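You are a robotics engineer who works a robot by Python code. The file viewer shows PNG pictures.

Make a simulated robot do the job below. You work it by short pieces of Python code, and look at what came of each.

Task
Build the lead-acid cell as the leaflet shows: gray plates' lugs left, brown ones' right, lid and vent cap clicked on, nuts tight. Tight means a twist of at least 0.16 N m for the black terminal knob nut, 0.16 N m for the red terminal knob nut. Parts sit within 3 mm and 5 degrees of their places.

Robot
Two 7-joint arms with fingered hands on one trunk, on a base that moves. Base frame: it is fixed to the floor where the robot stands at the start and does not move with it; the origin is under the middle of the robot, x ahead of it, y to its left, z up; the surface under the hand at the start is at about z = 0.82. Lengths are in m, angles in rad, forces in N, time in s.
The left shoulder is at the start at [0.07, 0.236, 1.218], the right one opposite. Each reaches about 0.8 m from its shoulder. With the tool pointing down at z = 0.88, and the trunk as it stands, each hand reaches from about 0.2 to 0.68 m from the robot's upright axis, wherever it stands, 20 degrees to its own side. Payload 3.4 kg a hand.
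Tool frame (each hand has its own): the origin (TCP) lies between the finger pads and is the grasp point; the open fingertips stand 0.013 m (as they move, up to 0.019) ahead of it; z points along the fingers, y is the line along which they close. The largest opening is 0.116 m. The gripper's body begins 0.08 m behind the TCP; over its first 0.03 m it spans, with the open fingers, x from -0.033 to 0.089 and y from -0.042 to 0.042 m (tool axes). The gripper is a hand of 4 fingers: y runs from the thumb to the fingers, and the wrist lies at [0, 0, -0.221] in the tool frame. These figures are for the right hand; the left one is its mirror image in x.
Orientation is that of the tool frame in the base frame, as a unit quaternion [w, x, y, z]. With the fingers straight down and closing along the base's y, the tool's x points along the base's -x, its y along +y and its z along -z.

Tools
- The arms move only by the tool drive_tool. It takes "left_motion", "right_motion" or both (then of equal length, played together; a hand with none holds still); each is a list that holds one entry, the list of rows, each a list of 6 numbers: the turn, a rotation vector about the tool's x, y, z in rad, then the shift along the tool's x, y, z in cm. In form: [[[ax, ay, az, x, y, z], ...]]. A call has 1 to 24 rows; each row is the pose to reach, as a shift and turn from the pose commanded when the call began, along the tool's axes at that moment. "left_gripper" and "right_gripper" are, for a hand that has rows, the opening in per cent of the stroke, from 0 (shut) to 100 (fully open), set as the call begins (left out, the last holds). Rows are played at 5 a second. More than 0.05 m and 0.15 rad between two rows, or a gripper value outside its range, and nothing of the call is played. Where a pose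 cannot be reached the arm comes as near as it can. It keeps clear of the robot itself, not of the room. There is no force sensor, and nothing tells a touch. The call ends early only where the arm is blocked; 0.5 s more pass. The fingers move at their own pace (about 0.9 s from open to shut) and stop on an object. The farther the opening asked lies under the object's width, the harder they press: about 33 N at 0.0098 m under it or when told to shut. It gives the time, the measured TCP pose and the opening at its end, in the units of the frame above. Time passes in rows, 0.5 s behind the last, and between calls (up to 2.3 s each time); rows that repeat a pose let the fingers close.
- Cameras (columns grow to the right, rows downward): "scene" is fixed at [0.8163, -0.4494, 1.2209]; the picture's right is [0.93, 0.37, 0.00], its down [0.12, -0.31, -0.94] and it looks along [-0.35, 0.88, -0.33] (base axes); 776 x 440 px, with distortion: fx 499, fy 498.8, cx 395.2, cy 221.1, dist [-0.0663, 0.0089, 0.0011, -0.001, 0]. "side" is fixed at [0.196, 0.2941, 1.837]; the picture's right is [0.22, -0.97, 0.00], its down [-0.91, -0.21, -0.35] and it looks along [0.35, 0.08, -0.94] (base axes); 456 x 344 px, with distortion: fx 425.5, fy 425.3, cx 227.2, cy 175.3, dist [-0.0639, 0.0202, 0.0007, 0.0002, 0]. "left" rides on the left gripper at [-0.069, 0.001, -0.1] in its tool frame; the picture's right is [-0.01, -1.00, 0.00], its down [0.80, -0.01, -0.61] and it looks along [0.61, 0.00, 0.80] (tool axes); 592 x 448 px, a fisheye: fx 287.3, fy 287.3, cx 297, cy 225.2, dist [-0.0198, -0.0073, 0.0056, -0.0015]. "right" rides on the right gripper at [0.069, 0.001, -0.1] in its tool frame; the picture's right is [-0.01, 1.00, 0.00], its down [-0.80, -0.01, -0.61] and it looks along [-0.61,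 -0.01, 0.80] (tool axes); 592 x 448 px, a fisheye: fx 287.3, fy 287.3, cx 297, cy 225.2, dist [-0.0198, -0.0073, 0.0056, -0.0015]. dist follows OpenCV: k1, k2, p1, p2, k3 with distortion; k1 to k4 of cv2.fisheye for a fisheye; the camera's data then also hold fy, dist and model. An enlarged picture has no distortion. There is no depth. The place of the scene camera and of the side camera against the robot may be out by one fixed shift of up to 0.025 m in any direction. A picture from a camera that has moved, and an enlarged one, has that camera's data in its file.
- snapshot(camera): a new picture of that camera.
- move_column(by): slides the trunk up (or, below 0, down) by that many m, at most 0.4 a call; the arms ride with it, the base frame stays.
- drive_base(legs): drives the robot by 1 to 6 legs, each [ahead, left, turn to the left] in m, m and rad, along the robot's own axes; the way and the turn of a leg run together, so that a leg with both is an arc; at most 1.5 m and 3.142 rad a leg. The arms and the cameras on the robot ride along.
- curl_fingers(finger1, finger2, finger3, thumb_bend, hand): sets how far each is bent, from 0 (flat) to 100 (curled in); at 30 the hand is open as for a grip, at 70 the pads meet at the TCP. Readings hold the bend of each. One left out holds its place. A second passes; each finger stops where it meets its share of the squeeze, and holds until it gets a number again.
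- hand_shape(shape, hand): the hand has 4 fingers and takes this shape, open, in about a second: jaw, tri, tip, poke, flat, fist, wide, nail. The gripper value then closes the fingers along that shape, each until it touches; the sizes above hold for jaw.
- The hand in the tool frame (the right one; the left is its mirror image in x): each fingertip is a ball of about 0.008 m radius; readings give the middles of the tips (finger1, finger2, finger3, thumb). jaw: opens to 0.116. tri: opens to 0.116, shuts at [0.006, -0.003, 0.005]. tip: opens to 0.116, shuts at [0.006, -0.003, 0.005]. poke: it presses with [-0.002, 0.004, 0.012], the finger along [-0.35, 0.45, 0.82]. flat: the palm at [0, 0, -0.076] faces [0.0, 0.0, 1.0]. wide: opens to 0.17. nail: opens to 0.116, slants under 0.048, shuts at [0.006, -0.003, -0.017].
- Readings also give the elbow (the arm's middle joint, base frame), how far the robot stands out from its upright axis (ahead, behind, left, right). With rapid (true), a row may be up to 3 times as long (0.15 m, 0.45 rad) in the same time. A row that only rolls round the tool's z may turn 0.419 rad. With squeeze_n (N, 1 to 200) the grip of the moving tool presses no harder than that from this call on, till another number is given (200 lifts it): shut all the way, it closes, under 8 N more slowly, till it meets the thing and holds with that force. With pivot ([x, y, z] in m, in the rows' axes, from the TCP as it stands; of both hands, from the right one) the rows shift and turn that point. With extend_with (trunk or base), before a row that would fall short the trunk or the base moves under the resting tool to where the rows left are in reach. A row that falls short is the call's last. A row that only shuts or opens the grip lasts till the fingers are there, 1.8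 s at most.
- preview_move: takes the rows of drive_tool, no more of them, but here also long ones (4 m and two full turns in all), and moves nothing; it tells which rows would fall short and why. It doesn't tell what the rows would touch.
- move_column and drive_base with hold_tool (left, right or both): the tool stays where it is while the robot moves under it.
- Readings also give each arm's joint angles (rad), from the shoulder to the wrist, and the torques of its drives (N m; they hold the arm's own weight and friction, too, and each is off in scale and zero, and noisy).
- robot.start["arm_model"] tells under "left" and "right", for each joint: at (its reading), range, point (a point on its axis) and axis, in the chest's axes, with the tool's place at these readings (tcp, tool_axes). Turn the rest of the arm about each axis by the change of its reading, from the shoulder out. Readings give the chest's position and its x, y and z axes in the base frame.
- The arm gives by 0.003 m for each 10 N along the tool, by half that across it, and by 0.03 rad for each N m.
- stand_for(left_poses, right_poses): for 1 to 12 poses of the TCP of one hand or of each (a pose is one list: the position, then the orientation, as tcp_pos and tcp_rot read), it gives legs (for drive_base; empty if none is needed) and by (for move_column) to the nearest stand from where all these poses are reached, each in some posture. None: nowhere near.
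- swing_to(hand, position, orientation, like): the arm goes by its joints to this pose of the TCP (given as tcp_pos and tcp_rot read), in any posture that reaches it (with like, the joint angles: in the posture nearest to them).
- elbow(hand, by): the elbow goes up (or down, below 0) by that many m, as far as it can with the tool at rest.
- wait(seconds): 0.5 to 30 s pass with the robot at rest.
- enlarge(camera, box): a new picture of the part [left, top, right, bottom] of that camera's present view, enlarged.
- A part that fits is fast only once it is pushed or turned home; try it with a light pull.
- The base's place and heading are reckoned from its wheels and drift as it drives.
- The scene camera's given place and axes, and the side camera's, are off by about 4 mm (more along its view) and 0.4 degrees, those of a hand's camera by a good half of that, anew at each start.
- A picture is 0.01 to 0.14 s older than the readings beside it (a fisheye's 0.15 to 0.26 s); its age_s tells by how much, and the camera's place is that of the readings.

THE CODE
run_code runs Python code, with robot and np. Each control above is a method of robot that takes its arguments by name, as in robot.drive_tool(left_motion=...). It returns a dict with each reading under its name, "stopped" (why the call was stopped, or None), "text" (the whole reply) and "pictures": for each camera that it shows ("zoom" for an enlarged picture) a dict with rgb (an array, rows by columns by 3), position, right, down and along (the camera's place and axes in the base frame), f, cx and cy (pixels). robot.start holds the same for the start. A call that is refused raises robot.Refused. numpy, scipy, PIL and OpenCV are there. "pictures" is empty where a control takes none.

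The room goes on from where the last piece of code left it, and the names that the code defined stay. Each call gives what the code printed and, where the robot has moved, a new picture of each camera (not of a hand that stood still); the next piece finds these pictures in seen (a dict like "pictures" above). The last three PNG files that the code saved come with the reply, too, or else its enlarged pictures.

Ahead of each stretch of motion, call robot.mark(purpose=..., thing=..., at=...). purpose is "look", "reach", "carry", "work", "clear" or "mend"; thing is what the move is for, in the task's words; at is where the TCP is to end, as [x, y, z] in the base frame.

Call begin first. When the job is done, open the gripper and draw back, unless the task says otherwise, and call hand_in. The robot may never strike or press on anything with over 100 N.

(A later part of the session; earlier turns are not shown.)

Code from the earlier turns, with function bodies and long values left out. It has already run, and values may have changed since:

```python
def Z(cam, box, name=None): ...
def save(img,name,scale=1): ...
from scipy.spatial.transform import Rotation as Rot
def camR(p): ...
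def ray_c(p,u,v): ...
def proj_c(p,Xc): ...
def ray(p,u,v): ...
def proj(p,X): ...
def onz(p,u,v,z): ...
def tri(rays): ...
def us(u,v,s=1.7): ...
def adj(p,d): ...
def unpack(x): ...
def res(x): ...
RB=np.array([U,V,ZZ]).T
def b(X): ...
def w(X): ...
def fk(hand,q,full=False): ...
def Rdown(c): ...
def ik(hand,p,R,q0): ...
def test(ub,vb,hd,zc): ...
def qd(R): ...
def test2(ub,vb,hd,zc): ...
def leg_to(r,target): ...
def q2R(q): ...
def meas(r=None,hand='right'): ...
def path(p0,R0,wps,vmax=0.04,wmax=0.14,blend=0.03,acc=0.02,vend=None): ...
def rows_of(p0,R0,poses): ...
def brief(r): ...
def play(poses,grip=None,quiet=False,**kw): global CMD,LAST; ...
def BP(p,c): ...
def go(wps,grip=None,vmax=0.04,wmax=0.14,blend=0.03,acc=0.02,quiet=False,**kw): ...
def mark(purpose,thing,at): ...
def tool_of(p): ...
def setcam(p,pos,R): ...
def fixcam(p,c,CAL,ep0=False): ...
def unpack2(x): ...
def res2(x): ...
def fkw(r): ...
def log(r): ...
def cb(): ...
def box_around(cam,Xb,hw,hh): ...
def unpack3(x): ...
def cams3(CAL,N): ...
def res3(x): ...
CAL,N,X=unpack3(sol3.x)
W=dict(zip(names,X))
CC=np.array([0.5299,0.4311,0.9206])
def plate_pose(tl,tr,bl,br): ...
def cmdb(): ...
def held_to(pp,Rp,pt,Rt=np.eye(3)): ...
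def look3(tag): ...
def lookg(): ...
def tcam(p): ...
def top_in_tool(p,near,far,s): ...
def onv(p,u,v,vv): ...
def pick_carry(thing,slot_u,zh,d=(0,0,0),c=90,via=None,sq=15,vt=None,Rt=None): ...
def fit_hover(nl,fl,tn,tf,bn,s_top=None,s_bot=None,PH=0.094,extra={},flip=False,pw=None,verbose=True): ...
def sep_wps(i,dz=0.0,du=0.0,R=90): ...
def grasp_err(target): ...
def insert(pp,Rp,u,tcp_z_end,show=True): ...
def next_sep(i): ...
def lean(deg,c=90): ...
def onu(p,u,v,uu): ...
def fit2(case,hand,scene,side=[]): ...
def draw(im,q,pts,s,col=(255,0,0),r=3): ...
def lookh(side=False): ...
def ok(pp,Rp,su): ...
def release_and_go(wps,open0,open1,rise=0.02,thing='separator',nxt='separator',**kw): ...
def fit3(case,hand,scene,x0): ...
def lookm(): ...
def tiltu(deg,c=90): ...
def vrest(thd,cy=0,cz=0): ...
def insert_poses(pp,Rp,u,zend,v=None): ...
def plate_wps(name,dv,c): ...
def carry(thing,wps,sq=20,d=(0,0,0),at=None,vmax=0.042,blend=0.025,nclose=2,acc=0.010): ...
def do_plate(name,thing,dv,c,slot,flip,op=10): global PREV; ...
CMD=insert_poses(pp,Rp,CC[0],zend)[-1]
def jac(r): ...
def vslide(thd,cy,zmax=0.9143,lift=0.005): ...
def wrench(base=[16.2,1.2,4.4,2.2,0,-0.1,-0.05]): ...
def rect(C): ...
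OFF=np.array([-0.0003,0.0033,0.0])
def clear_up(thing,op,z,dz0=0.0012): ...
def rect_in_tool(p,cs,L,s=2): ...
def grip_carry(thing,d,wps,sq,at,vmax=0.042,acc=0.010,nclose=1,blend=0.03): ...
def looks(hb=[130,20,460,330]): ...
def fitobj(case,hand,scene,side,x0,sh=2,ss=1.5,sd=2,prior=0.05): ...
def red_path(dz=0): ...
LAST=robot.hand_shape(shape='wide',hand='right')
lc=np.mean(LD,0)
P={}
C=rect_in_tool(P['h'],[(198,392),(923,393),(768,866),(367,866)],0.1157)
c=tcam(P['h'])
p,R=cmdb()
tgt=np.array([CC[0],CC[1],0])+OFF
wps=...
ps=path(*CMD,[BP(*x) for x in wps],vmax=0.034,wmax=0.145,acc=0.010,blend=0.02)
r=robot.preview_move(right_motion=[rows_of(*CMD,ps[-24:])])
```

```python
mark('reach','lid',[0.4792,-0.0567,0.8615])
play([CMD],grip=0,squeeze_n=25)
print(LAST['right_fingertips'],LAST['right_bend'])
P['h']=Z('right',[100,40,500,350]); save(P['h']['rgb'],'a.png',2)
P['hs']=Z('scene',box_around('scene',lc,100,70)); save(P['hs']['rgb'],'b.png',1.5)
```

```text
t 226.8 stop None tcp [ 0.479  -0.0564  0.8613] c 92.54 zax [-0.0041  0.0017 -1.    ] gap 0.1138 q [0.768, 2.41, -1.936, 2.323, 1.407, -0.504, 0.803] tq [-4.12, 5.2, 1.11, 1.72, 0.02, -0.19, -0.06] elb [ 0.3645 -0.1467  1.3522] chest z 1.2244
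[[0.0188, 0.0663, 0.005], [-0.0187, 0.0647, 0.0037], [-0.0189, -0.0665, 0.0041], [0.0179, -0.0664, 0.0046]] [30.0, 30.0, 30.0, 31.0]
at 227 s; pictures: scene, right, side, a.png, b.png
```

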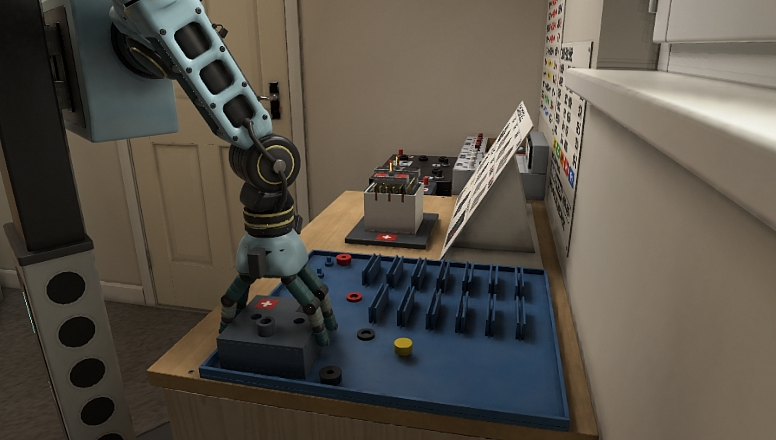

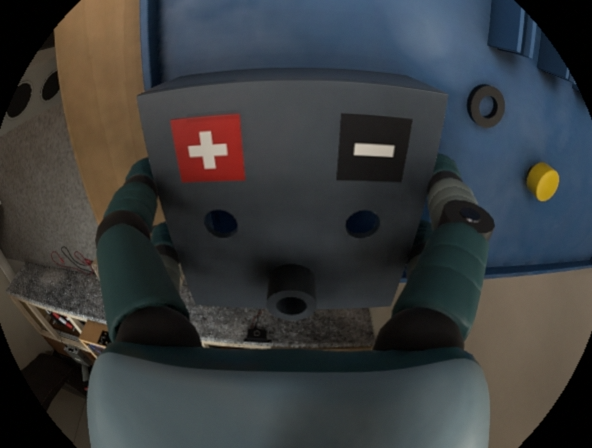

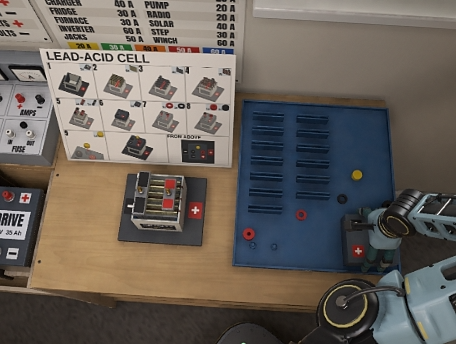

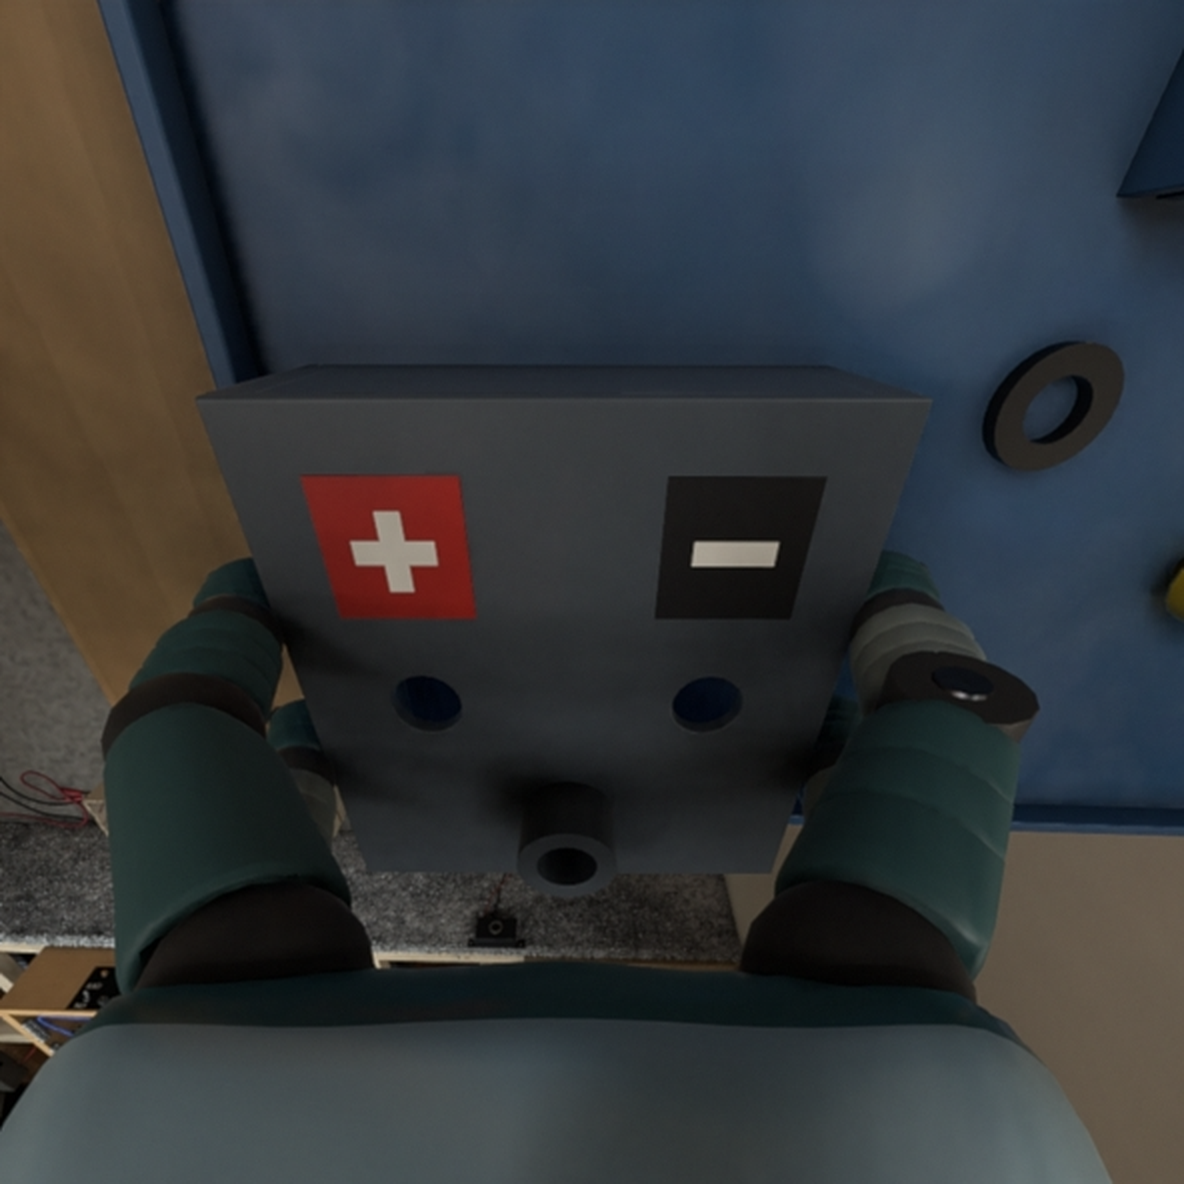

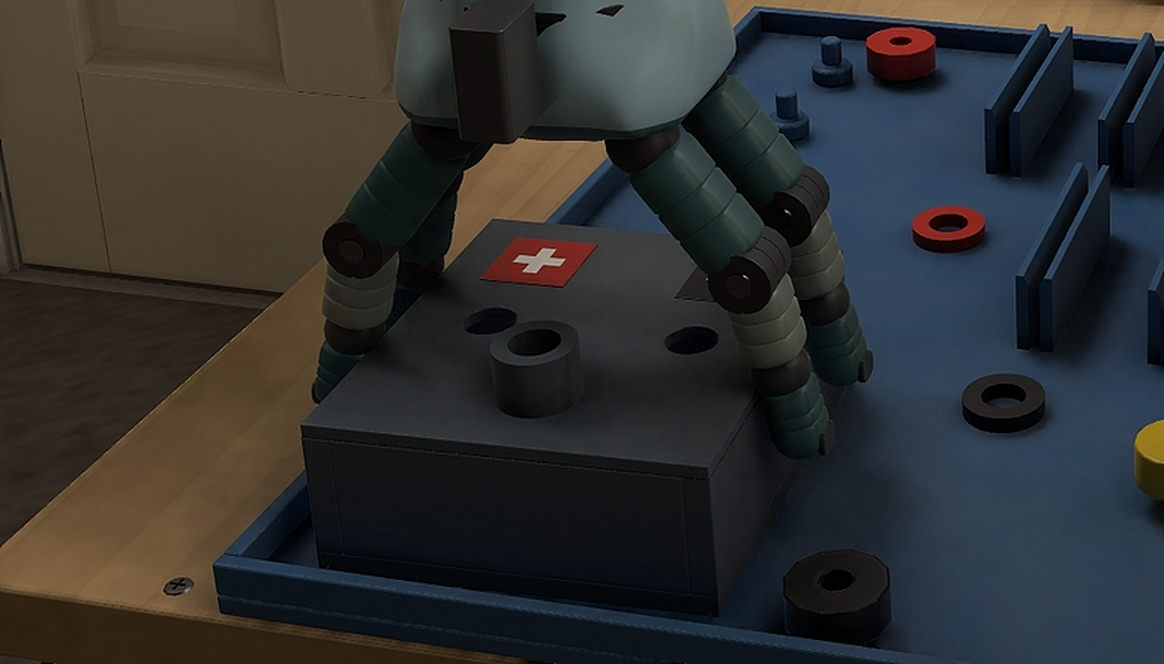

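```python
mark('carry','lid',[CC[0],CC[1],0.952])
play(ps[:2])
print(LAST['right_fingertips'],LAST['right_bend'])
P['h']=Z('right',[100,40,500,350]); save(P['h']['rgb'],'a.png',2)
P['hs']=Z('scene',box_around('scene',lc,100,70)); save(P['hs']['rgb'],'b.png',1.5)
```

```text
t 227.8 stop None tcp [ 0.4779 -0.0565  0.8811] c 92.7 zax [-0.0042  0.0017 -1.    ] gap 0.1138 q [0.712, 2.473, -1.874, 2.356, 1.511, -0.506, 0.717] tq [-5.1, 5.95, 2.05, 0.76, 0.1, -0.05, -0.11] elb [ 0.3586 -0.1415  1.3677] chest z 1.2248
[[0.0186, 0.0657, 0.0054], [-0.0191, 0.0645, 0.0053], [-0.0189, -0.0665, 0.0041], [0.0179, -0.0664, 0.0046]] [31.0, 31.0, 30.0, 31.0]
at 228 s; pictures: scene, right, side, a.png, b.png
```

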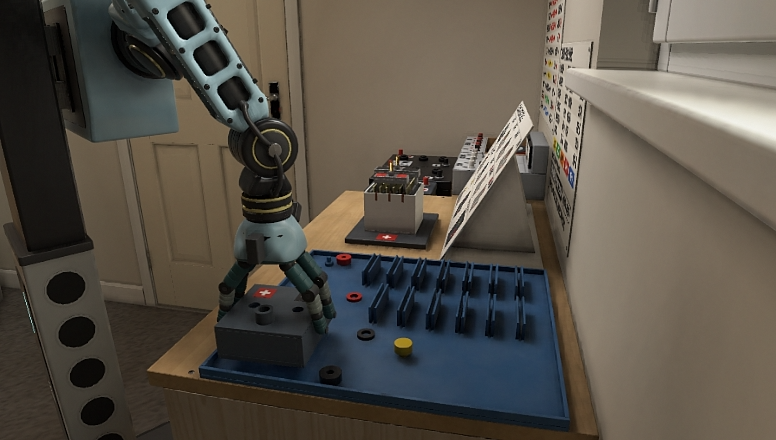

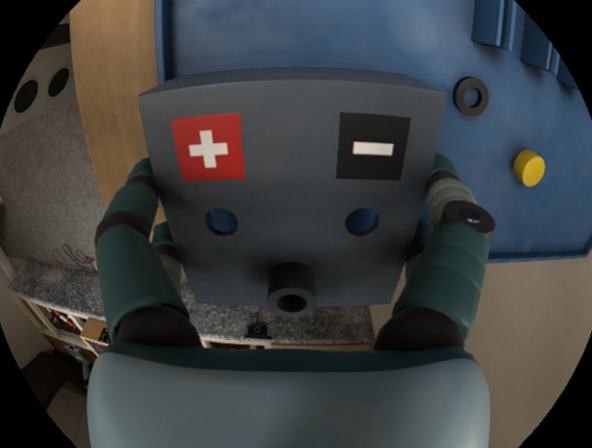

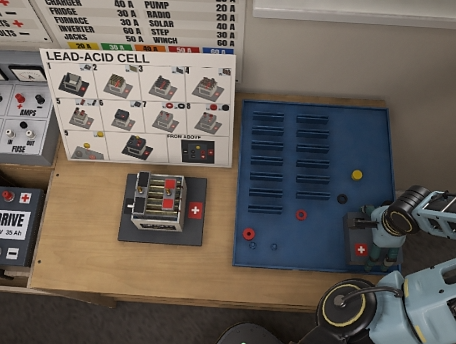

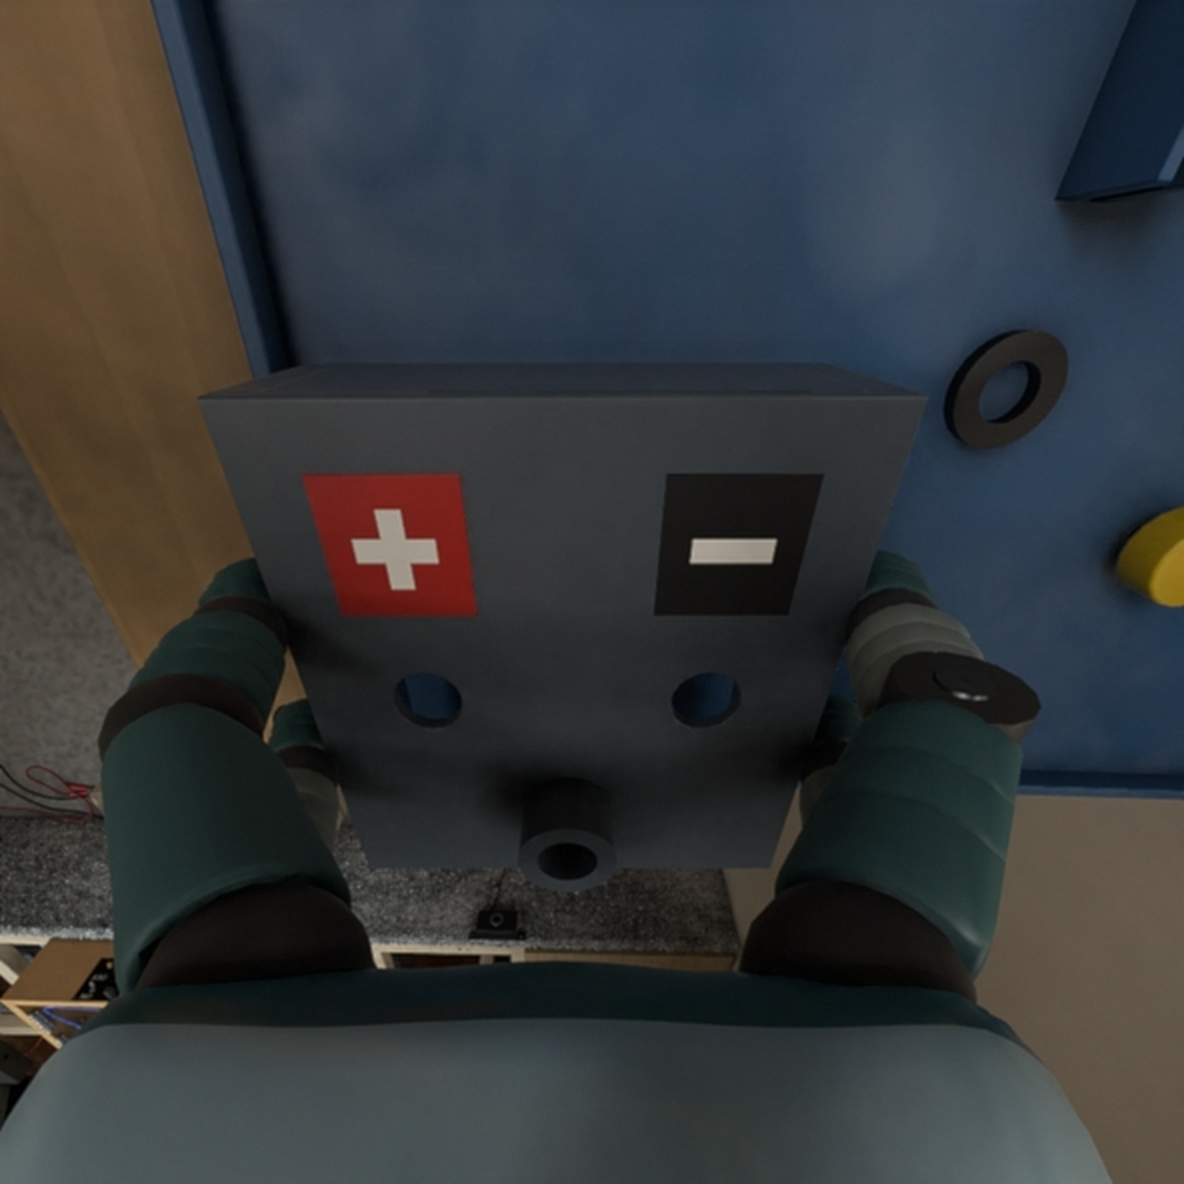

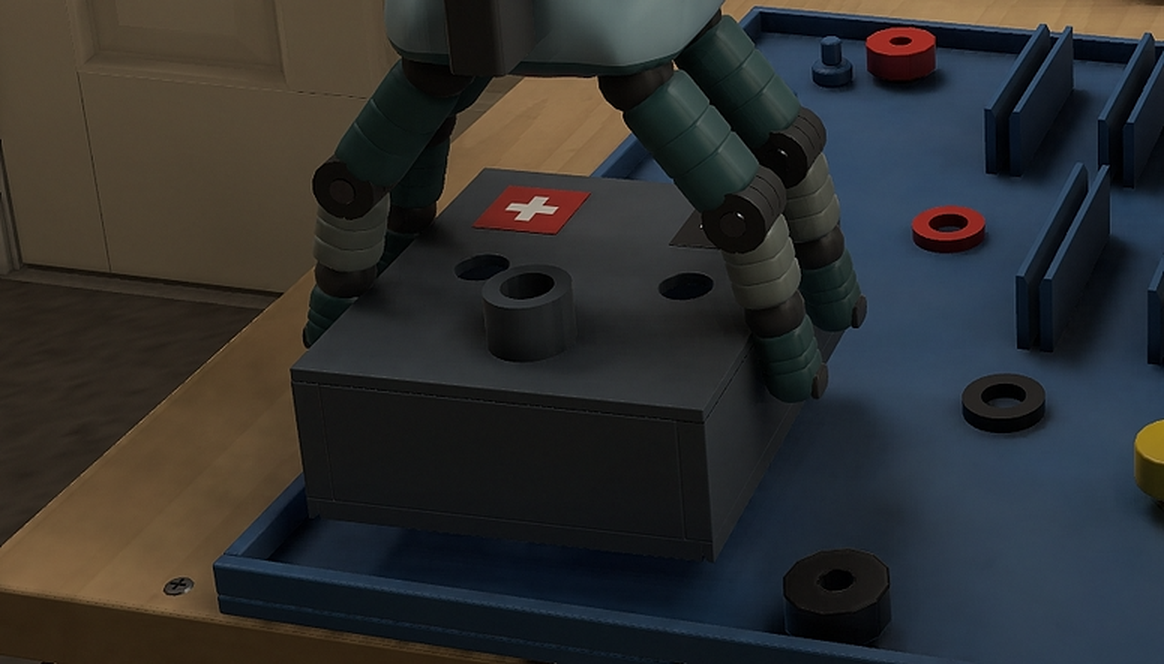

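```python
p,R=cmdb()
wps=[(p+[0.006,0.010,0.022],R),([0.555,0.12,0.97],125),([0.545,0.28,1.04],165),(tgt+[0,0,1.04],180),(tgt+[0,0,1.003],180)]
ps=path(*CMD,[BP(*x) for x in wps],vmax=0.032,wmax=0.145,acc=0.009,blend=0.02)
print(len(ps)); r=robot.preview_move(right_motion=[rows_of(*CMD,ps)]); print(r['text'].split('\n')[0])
assert 'every row' in r['text']
play(ps)
P['h']=Z('right',[100,40,500,350]); save(P['h']['rgb'],'a.png',2)
P['hs']=Z('scene',box_around('scene',CC+[0,0,0.035],48,36)); save(P['hs']['rgb'],'b.png',1.5)
P['hd']=Z('side',box_around('side',CC+[0,0,0.03],46,40)); save(P['hd']['rgb'],'c.png',2)
print('cam tool',b(tool_of(P['h'])[0]),'minus cmd',b(tool_of(P['h'])[0]-CMD[0]),LAST['right_fingertips'])
```

```text
22
every row is in reach
t 233.5 stop None tcp [0.5294 0.4304 1.0024] c 179.9 zax [ 0.0002  0.002  -1.    ] gap 0.1116 q [1.232, 0.862, -1.122, 1.681, 1.368, -1.773, 0.141] tq [16.9, 1.88, 4.52, 2.23, 0.06, -0.11, -0.06] elb [0.5407 0.1293 1.169 ] chest z 1.2224
cam tool [0.5279 0.4301 1.0028] minus cmd [-0.0017 -0.0043 -0.0002] [[0.0188, 0.0635, 0.0059], [-0.0187, 0.0628, 0.0062], [-0.0183, -0.0627, 0.0041], [0.0184, -0.0621, 0.0048]]
at 234 s; pictures: scene, right, side, a.png, b.png, c.png
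```

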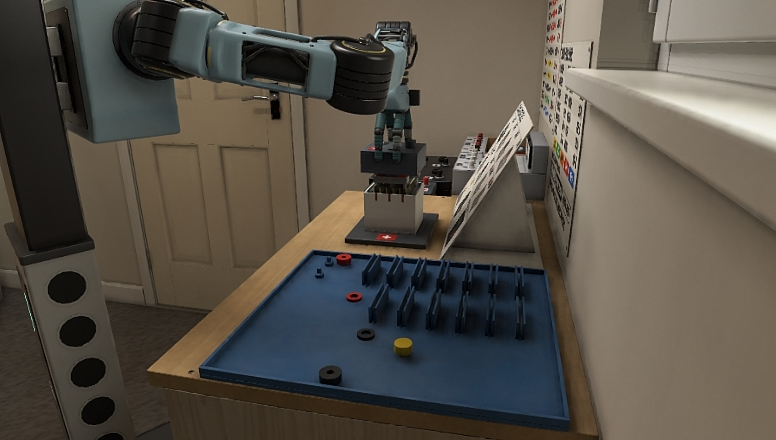

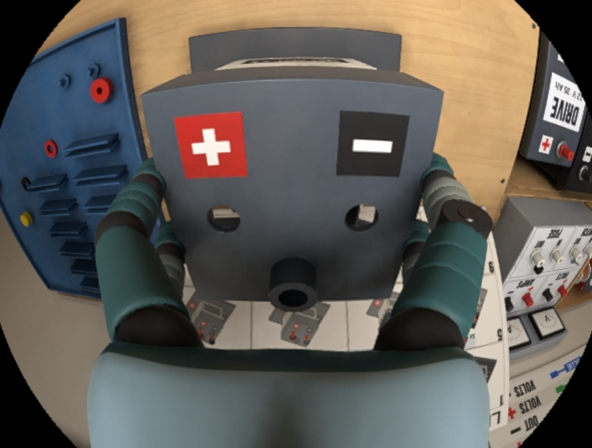

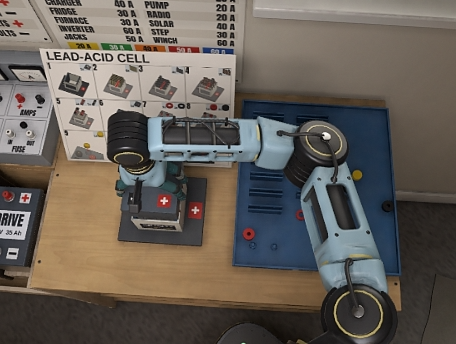

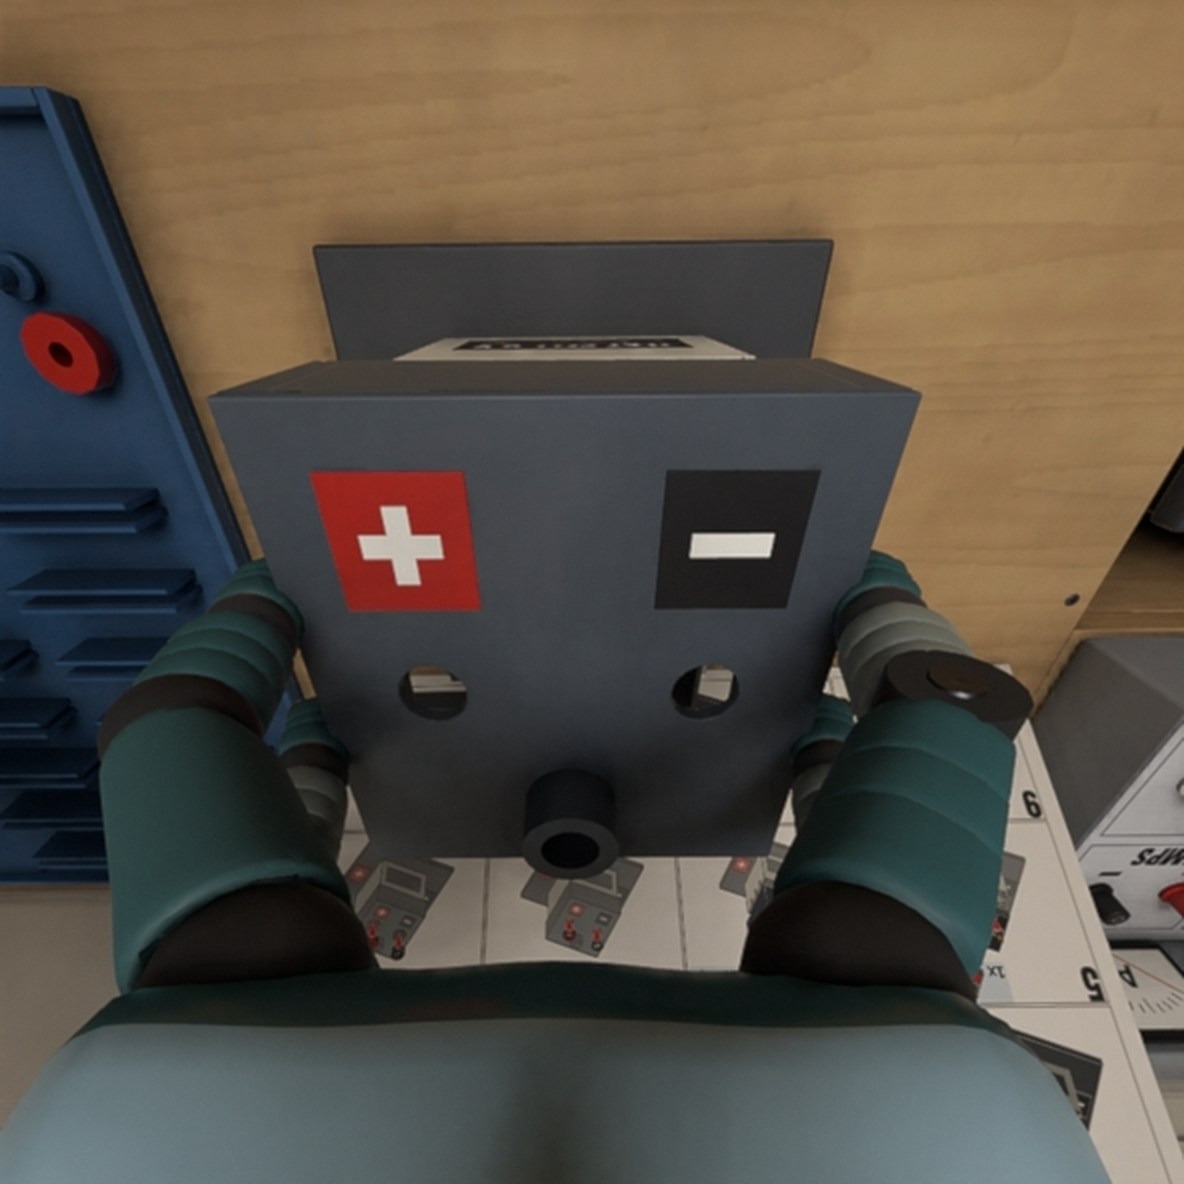

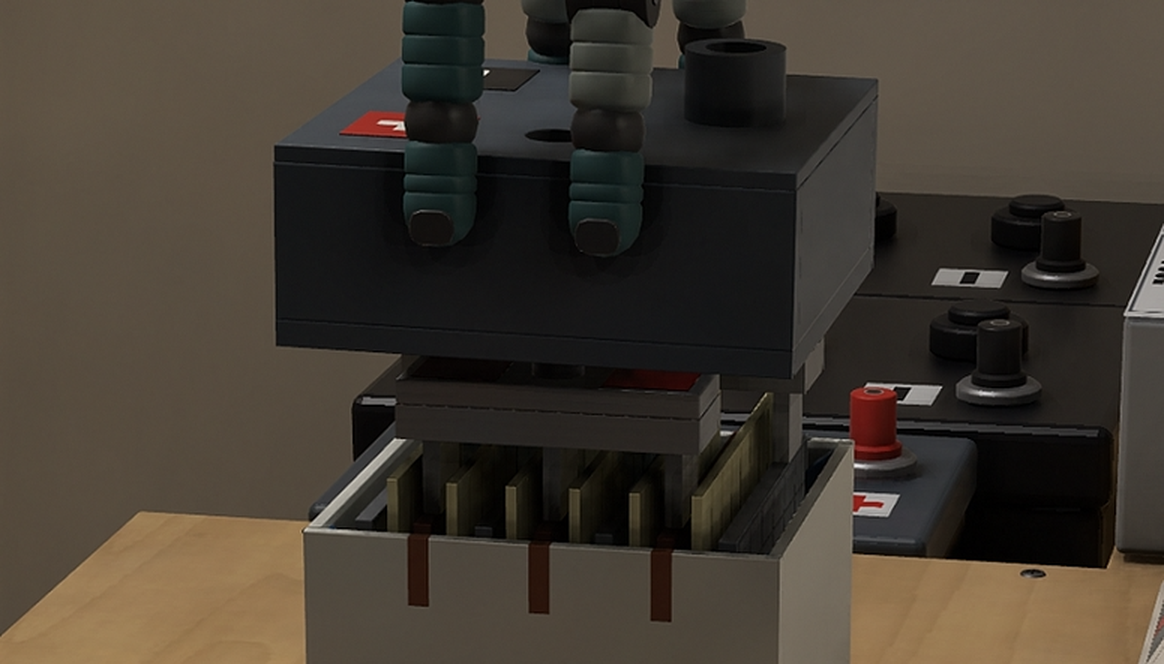

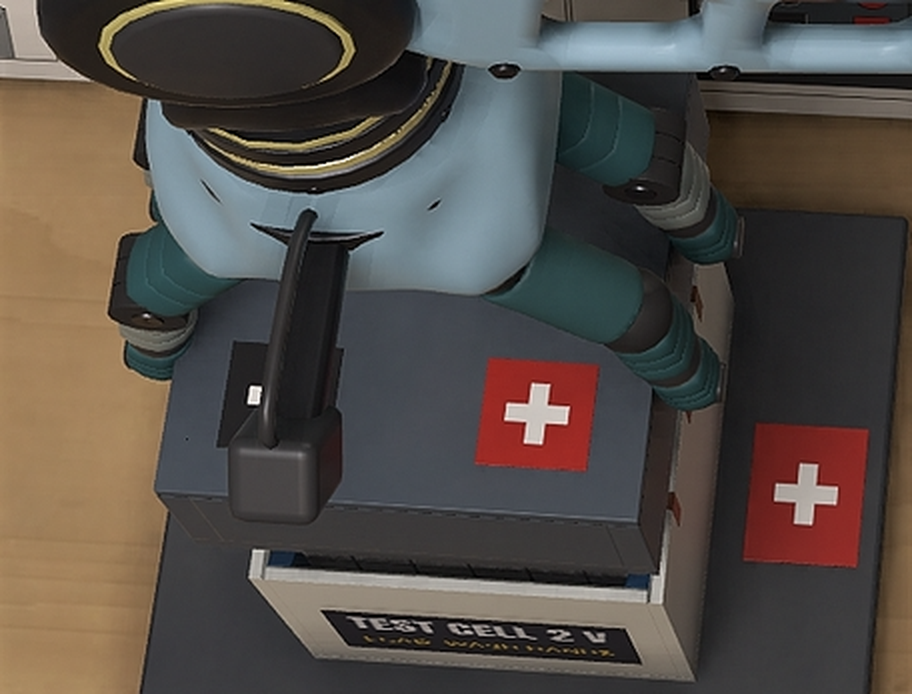

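```python
print({k:np.round(b(v),4) for k,v in W.items()})
Sq=adj(P['hs'],CAL['S']); Dq=adj(P['hd'],CAL['D'])
for n in ['cNR','cFR','cFL','cNL']: print(n,(proj(Sq,W[n])[0]+.5)*1.5-.5,(proj(Dq,W[n])[0]+.5)*2-.5)
A_,B_,H_=0.05785,0.05545,0.0448
lp,lR=fitobj({},[((-A_,-B_,0),(210,397)),((-A_,B_,0),(921,393)),((A_,B_,0),(773,855)),((A_,-B_,0),(375,857)),((0,-.03,0),(433,692)),((0,.03,0),(705,691)),((-A_,-B_,-H_),(316,361)),((-A_,B_,-H_),(820,358))],
 [((-A_,-B_,0),(275,146)),((A_,-B_,0),(797,174)),((A_,B_,0),(878,78)),((-A_,-B_,-H_),(276,345)),((A_,-B_,-H_),(792,378)),((A_,B_,-H_),(873,265))],
 [((-A_,B_,0),(156,492)),((-A_,-B_,0),(639,525)),((-A_,-B_,-H_),(659,573))],[0.53,0.431,1.01,0,0,0])
```

```text
{'lidA': array([0.4375, 0.0516, 0.8713]), 'lidB': array([0.548 , 0.059 , 0.8711]), 'lidC': array([ 0.5553, -0.0566,  0.8709]), 'lidD': array([ 0.4444, -0.0638,  0.8711]), 'plus': array([0.4641, 0.0297, 0.8723]), 'minus': array([0.5239, 0.0329, 0.8721]), 'holeP': array([ 0.4663, -0.0043,  0.8716]), 'holeM': array([ 0.5261, -0.0006,  0.8713]), 'vent': array([ 0.4982, -0.0365,  0.8875]), 'rnut': array([0.4796, 0.223 , 0.8417]), 'bnut': array([ 0.5691, -0.1108,  0.8413]), 'rwash': array([0.5357, 0.0989, 0.8312]), 'bwash': array([ 0.5829, -0.0022,  0.8309]), 'cap': array([ 0.6427, -0.0371,  0.8457]), 'trayA': array([0.4054, 0.2567, 0.8354]), 's1r': array([0.586 , 0.0243, 0.92  ]), 's1l': array([0.5862, 0.1199, 0.9198]), 's2r': array([0.6279, 0.0243, 0.9199]), 's2l': array([0.6281, 0.1198, 0.9199]), 's3r': array([0.6699, 0.0244, 0.9199]), 's3l': array([0.67  , 0.1197, 0.9198]), 's4r': array([0.7117, 0.0244, 0.92  ]), 's4l': array([0.7117, 0.1196, 0.9199]), 's5r': array([0.7536, 0.0242, 0.92  ]), 's5l': array([0.7536, 0.1195, 0.9199]), 's6r': array([0.7955, 0.0243, 0.92  ]), 's6l':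 array([0.7954, 0.1194, 0.9199]), 'b1l': array([0.5395, 0.2351, 0.9096]), 'b1r': array([0.5402, 0.1392, 0.9114]), 'b2l': array([0.5825, 0.2349, 0.9101]), 'b2r': array([0.5817, 0.139 , 0.9107]), 'b3l': array([0.624 , 0.2342, 0.9102]), 'g1l': array([0.6657, 0.2342, 0.9101]), 'g2r': array([0.7074, 0.1388, 0.9103]), 'g3r': array([0.7492, 0.1387, 0.9104]), 'g4r': array([0.7909, 0.1388, 0.9102]), 'rpost': array([ 0.8054, -0.0539,  0.8683]), 'bpost': array([ 0.7177, -0.0439,  0.8688]), 'bs1': array([ 0.6809, -0.0106,  0.8399]), 'bs2': array([0.7017, 0.002 , 0.8404]), 'bs3': array([ 0.7543, -0.0795,  0.8404]), 'bs4': array([ 0.7339, -0.0915,  0.8398]), 'rs1': array([ 0.7922, -0.0204,  0.8394]), 'rs2': array([ 0.817 , -0.0206,  0.8402]), 'rs3': array([ 0.8184, -0.0894,  0.8398]), 'rs4': array([ 0.7937, -0.0896,  0.8393]), 'cFL': array([0.5848, 0.4836, 0.9204]), 'cFR': array([0.5847, 0.3785, 0.921 ]), 'cNR': array([0.4757, 0.3787, 0.9204]), 'cNL': array([0.4757, 0.4835, 0.9205]), 'bFL': array([0.6142, 0.5292, 0.8346]), 'bNR': array([0.4462, 0.3325, 0.8339]), 'cplus': array([0.53  , 0.3535, 0.8357]), 'm1': array([0.5022, 0.3783, 0.921 ]), 'm2': array([0.5302, 0.378 , 0.9213]), 'm3': array([0.558 , 0.3784, 0.9214]), 'htr': array([0.4953, 0.3818, 1.0251]), 'hbr': array([0.4934, 0.3826, 0.9317]), 'hbl': array([0.4948, 0.4777, 0.9305])}
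cNR [302.8619 530.5623] [661.4995 602.6255]
cFR [778.1646 557.2229] [705.053  197.2348]
cFL [853.1559 440.0018] [307.5663 174.4291]
cNL [416.5595 415.5252] [248.7809 577.138 ]
cam corr [ 2.1383 -0.5272 -0.8375] pos [0.5304 0.4295 1.0086] deg [ 0.1707  0.4521 -0.1272] res [-0.4 -0.9 -0.5 -1.6 -4.9  1.   2.8  0.1  0.4  1.1  1.   1.   0.7  0.7  0.7  0.2 -0.1  0.1 -0.9 -0.4 -1.2  0.8  1.3  0.4 -0.7 -0.6 -1.5  0.1  0.8 -0.5 -0.9
 -2.1 -0.3  0.2]
tool minus cmd [ 0.4429 -4.8014 -1.0562]
at 234 s; pictures: none, as the robot has not moved
```

```python
pc,Rc=held_to(lp,lR,np.array([0.5302,0.4303,0.9688]),Rot.from_rotvec(Rot.from_matrix(lR).as_rotvec()*0.3).as_matrix())
print(pc)
mark('carry','lid',[CC[0],CC[1],0.955])
go([(pc,Rc)],vmax=0.010,acc=0.006)
def lidlooks():
    P['h']=Z('right',[100,40,500,350]); save(P['h']['rgb'],'a.png',2)
    P['hs']=Z('scene',box_around('scene',CC+[0,0,0.025],44,32)); save(P['hs']['rgb'],'b.png',1.5)
    P['hd']=Z('side',box_around('side',CC+[0,0,0.02],46,40)); save(P['hd']['rgb'],'c.png',2)
    print('cam tool',b(tool_of(P['h'])[0]),'minus cmd',b(tool_of(P['h'])[0]-CMD[0]),LAST['right_fingertips'])
lidlooks()
```

```text
[0.5294 0.4352 0.9632]
t 235.1 stop None tcp [0.529  0.4329 0.9623] c 179.9 zax [ 0.  0. -1.] gap 0.112 q [1.162, 0.857, -1.15, 1.663, 1.316, -1.695, 0.129] tq [16.27, 2.11, 4.64, 2.95, -0.05, -0.04, 0.0] elb [0.5393 0.1245 1.1563] chest z 1.2224
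cam tool [0.5281 0.4319 0.963 ] minus cmd [-0.0013 -0.0034 -0.0001] [[0.0188, 0.0635, 0.0059], [-0.0187, 0.0628, 0.0062], [-0.0183, -0.0627, 0.0041], [0.0184, -0.0621, 0.0048]]
at 235 s; pictures: scene, right, side, a.png, b.png, c.png
```

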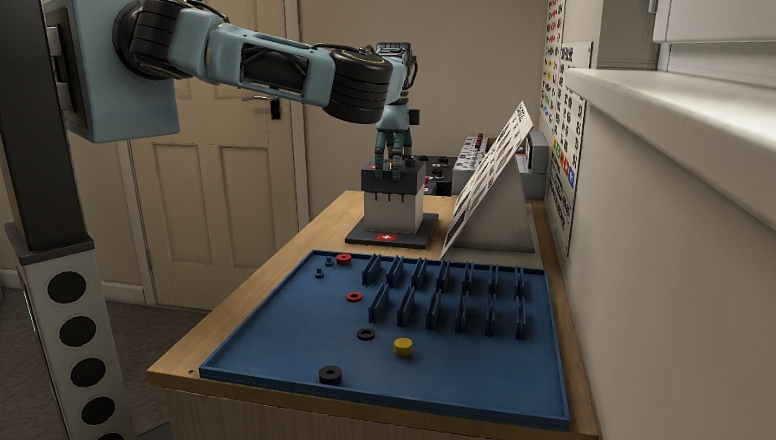

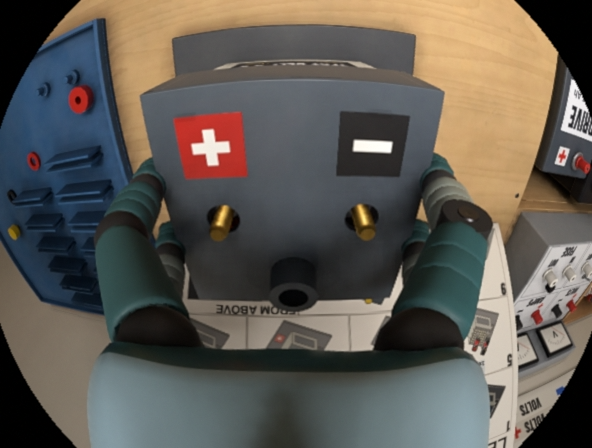

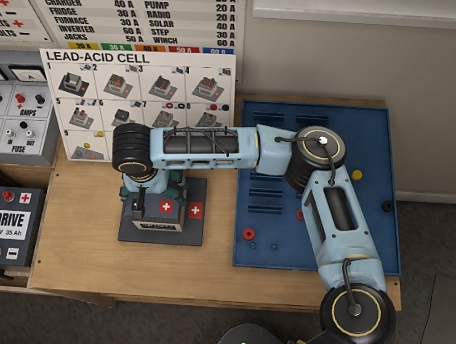

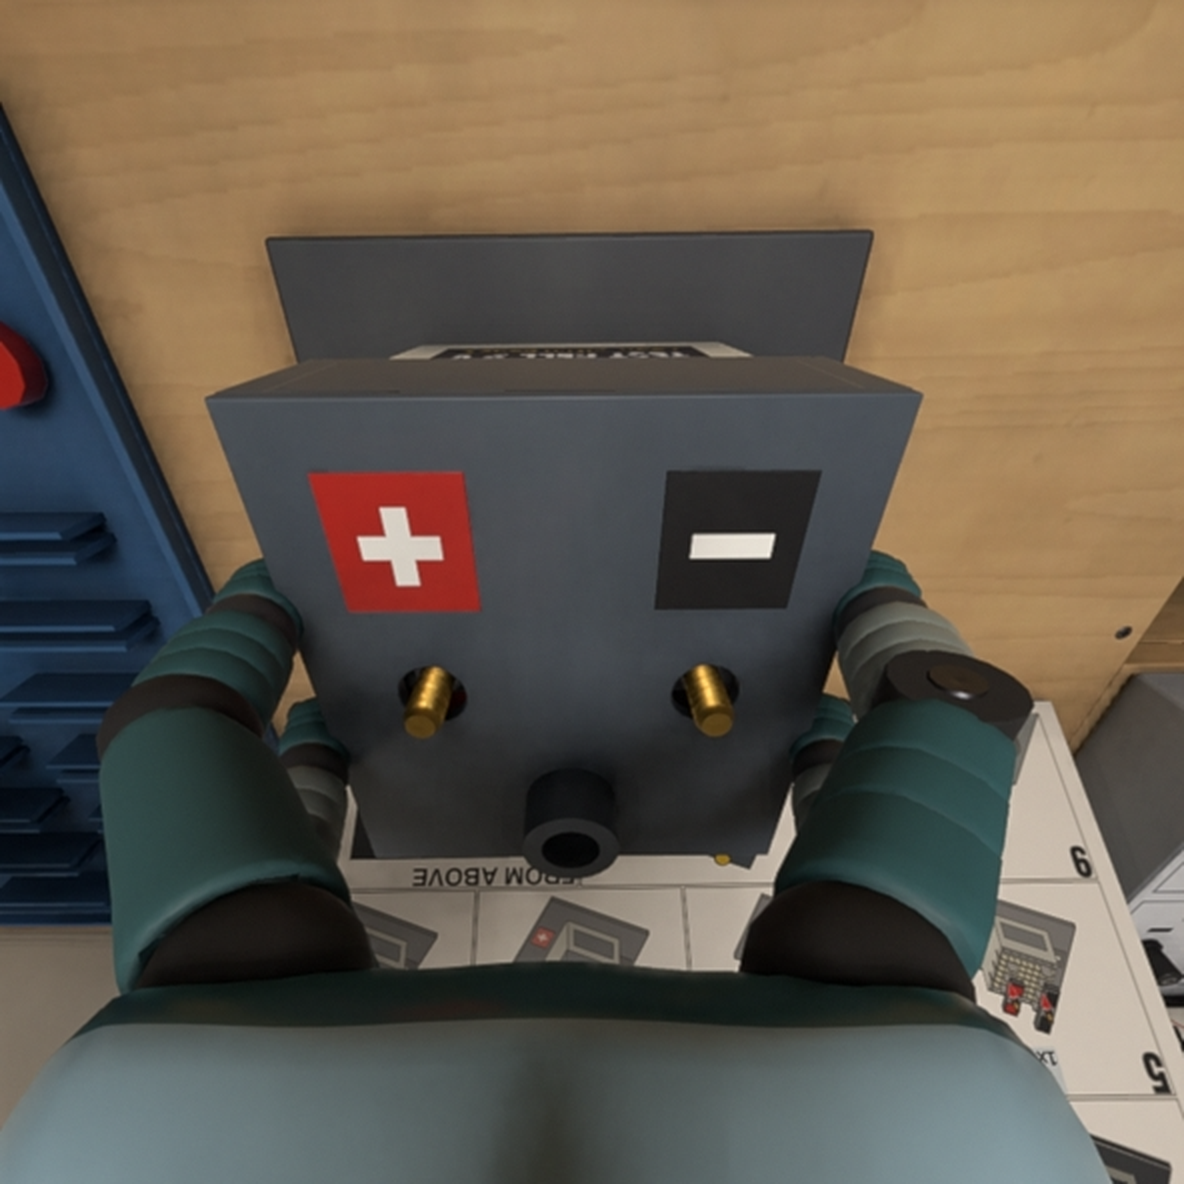

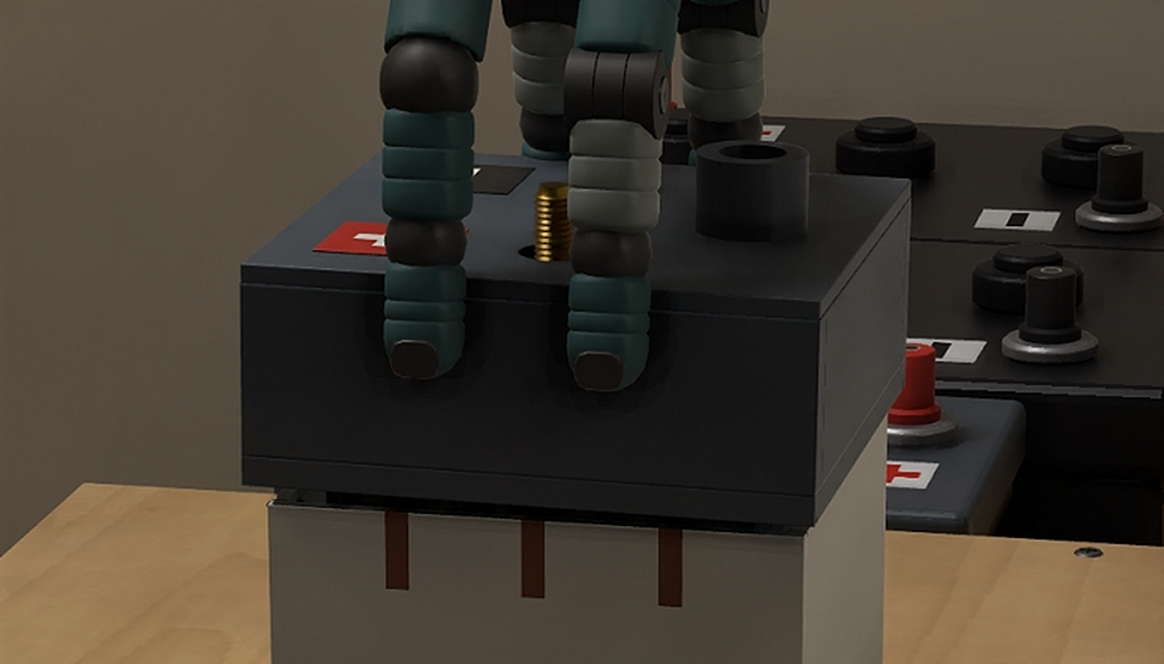

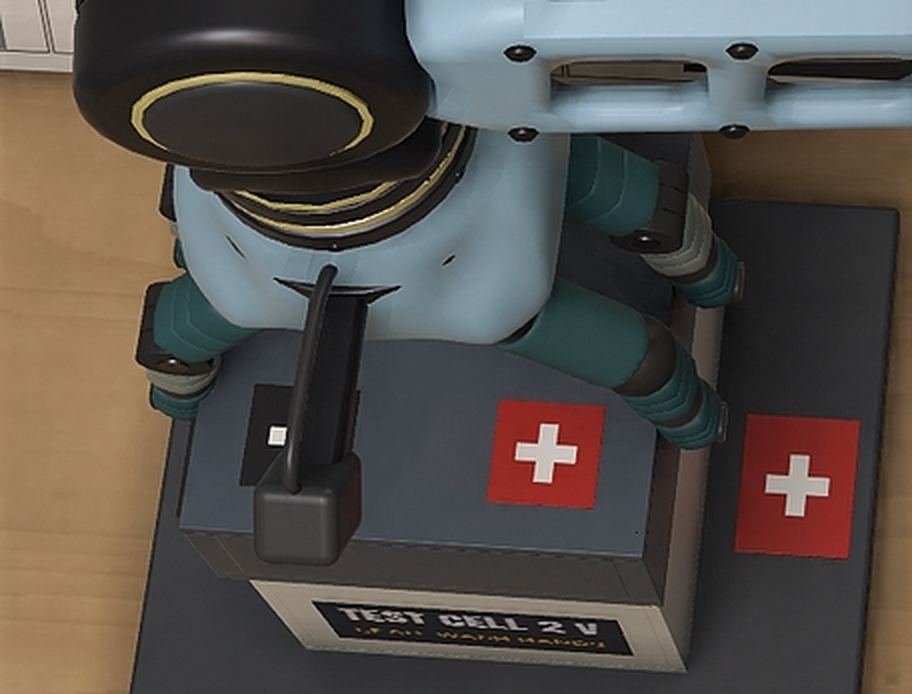

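```python
Sq=adj(P['hs'],CAL['S']); Dq=adj(P['hd'],CAL['D'])
for n in ['cNR','cFR']: print(n,(proj(Sq,W[n])[0]+.5)*1.5-.5)
lp,lR=fitobj({},[((-A_,-B_,0),(206,398)),((-A_,B_,0),(923,393)),((A_,B_,0),(771,855)),((A_,-B_,0),(375,857)),((0,-.03,0),(433,693)),((0,.03,0),(705,691)),((-A_,-B_,-H_),(313,360)),((-A_,B_,-H_),(822,358))],
 [((-A_,-B_,0),(241,264)),((A_,-B_,0),(820,305)),((A_,B_,0),(911,181)),((-A_,-B_,-H_),(243,486)),((A_,-B_,-H_),(814,527))],
 [((-A_,B_,0),(180,528)),((-A_,-B_,0),(641,559)),((-A_,-B_,-H_),(658,604))],[0.53,0.431,0.97,0,0,0])
c=tcam(P['h']); p_,R_=cmdb()
zt=-0.0062
print('holes',[onz(c,*us(*uv,2),zt) for uv in [(433,693),(705,691)]])
print('post tops',[onz(c,*us(*uv,2),zt-(0.983-lp[2])) for uv in [(421,724),(714,723)]])
BASE=np.array(LAST['right_joint torques'])
```

```text
cNR [267.7148 503.8195]
cFR [802.8275 533.8349]
cam corr [ 1.7179 -0.3505 -1.1   ] pos [0.5302 0.4314 0.969 ] deg [ 0.1082  0.8627 -0.1665] res [ 0.2 -1.2 -0.7 -0.9 -3.3  0.8  2.3  0.3 -0.4  1.2  1.   1.8  1.2  0.4 -0.4 -1.1  0.8  0.9 -0.1 -0.4 -0.8  0.3  0.6 -1.4 -0.7  0.1 -0.2 -0.1 -0.6 -0.9  1.1
  1.4]
tool minus cmd [ 0.4135 -3.7033 -1.2359]
holes [array([-0.0004, -0.0303, -0.0062]), array([-0.0003,  0.0297, -0.0062])]
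post tops [array([ 0.0021, -0.0294, -0.0202]), array([ 0.0019,  0.0286, -0.0202])]
at 235 s; pictures: none, as the robot has not moved
```

```python
def press(poses,grip=None,**kw):
    global CMD,LAST
    a=dict(right_motion=[rows_of(*CMD,poses)],**kw)
    if grip is not None: a['right_gripper']=float(grip)
    LAST=robot.drive_tool(**a); CMD=poses[-1]
    if LAST['stopped']: print('!!',LAST['text']); CMD=meas()
    brief(LAST); print('meas-cmd',b(meas()[0]-CMD[0])*1000,'wrench',wrench(BASE))
pc,Rc=held_to(lp,lR,np.array([0.5302,0.4313,0.9650]),Rot.from_rotvec(Rot.from_matrix(lR).as_rotvec()*0.3).as_matrix())
print(pc)
mark('work','lid',[CC[0],CC[1],0.955])
press([BP(pc+[0,0,dz],Rc) for dz in (0.002,0,-0.002,-0.004,-0.006,-0.008,-0.010)])
lidlooks()
```

```text
[0.5295 0.4352 0.9591]
t 236.9 stop None tcp [0.5293 0.432  0.9537] c -179.64 zax [ 0.0163  0.0027 -0.9999] gap 0.1119 q [1.148, 0.855, -1.159, 1.667, 1.29, -1.674, 0.124] tq [10.7, 0.7, 2.27, 1.74, 0.07, 0.09, -0.06] elb [0.5391 0.1281 1.1507] chest z 1.2225
meas-cmd [-0.1935 -3.1175  4.5673] wrench [  0.6313   4.6468 -11.8345  -0.5222   0.7747  -0.0702]
cam tool [0.5283 0.4307 0.9536] minus cmd [-0.0011 -0.0045  0.0045] [[0.0192, 0.0626, 0.0055], [-0.019, 0.0635, 0.0047], [-0.0183, -0.0627, 0.0041], [0.0183, -0.0629, 0.0046]]
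at 237 s; pictures: scene, right, side, a.png, b.png, c.png
```

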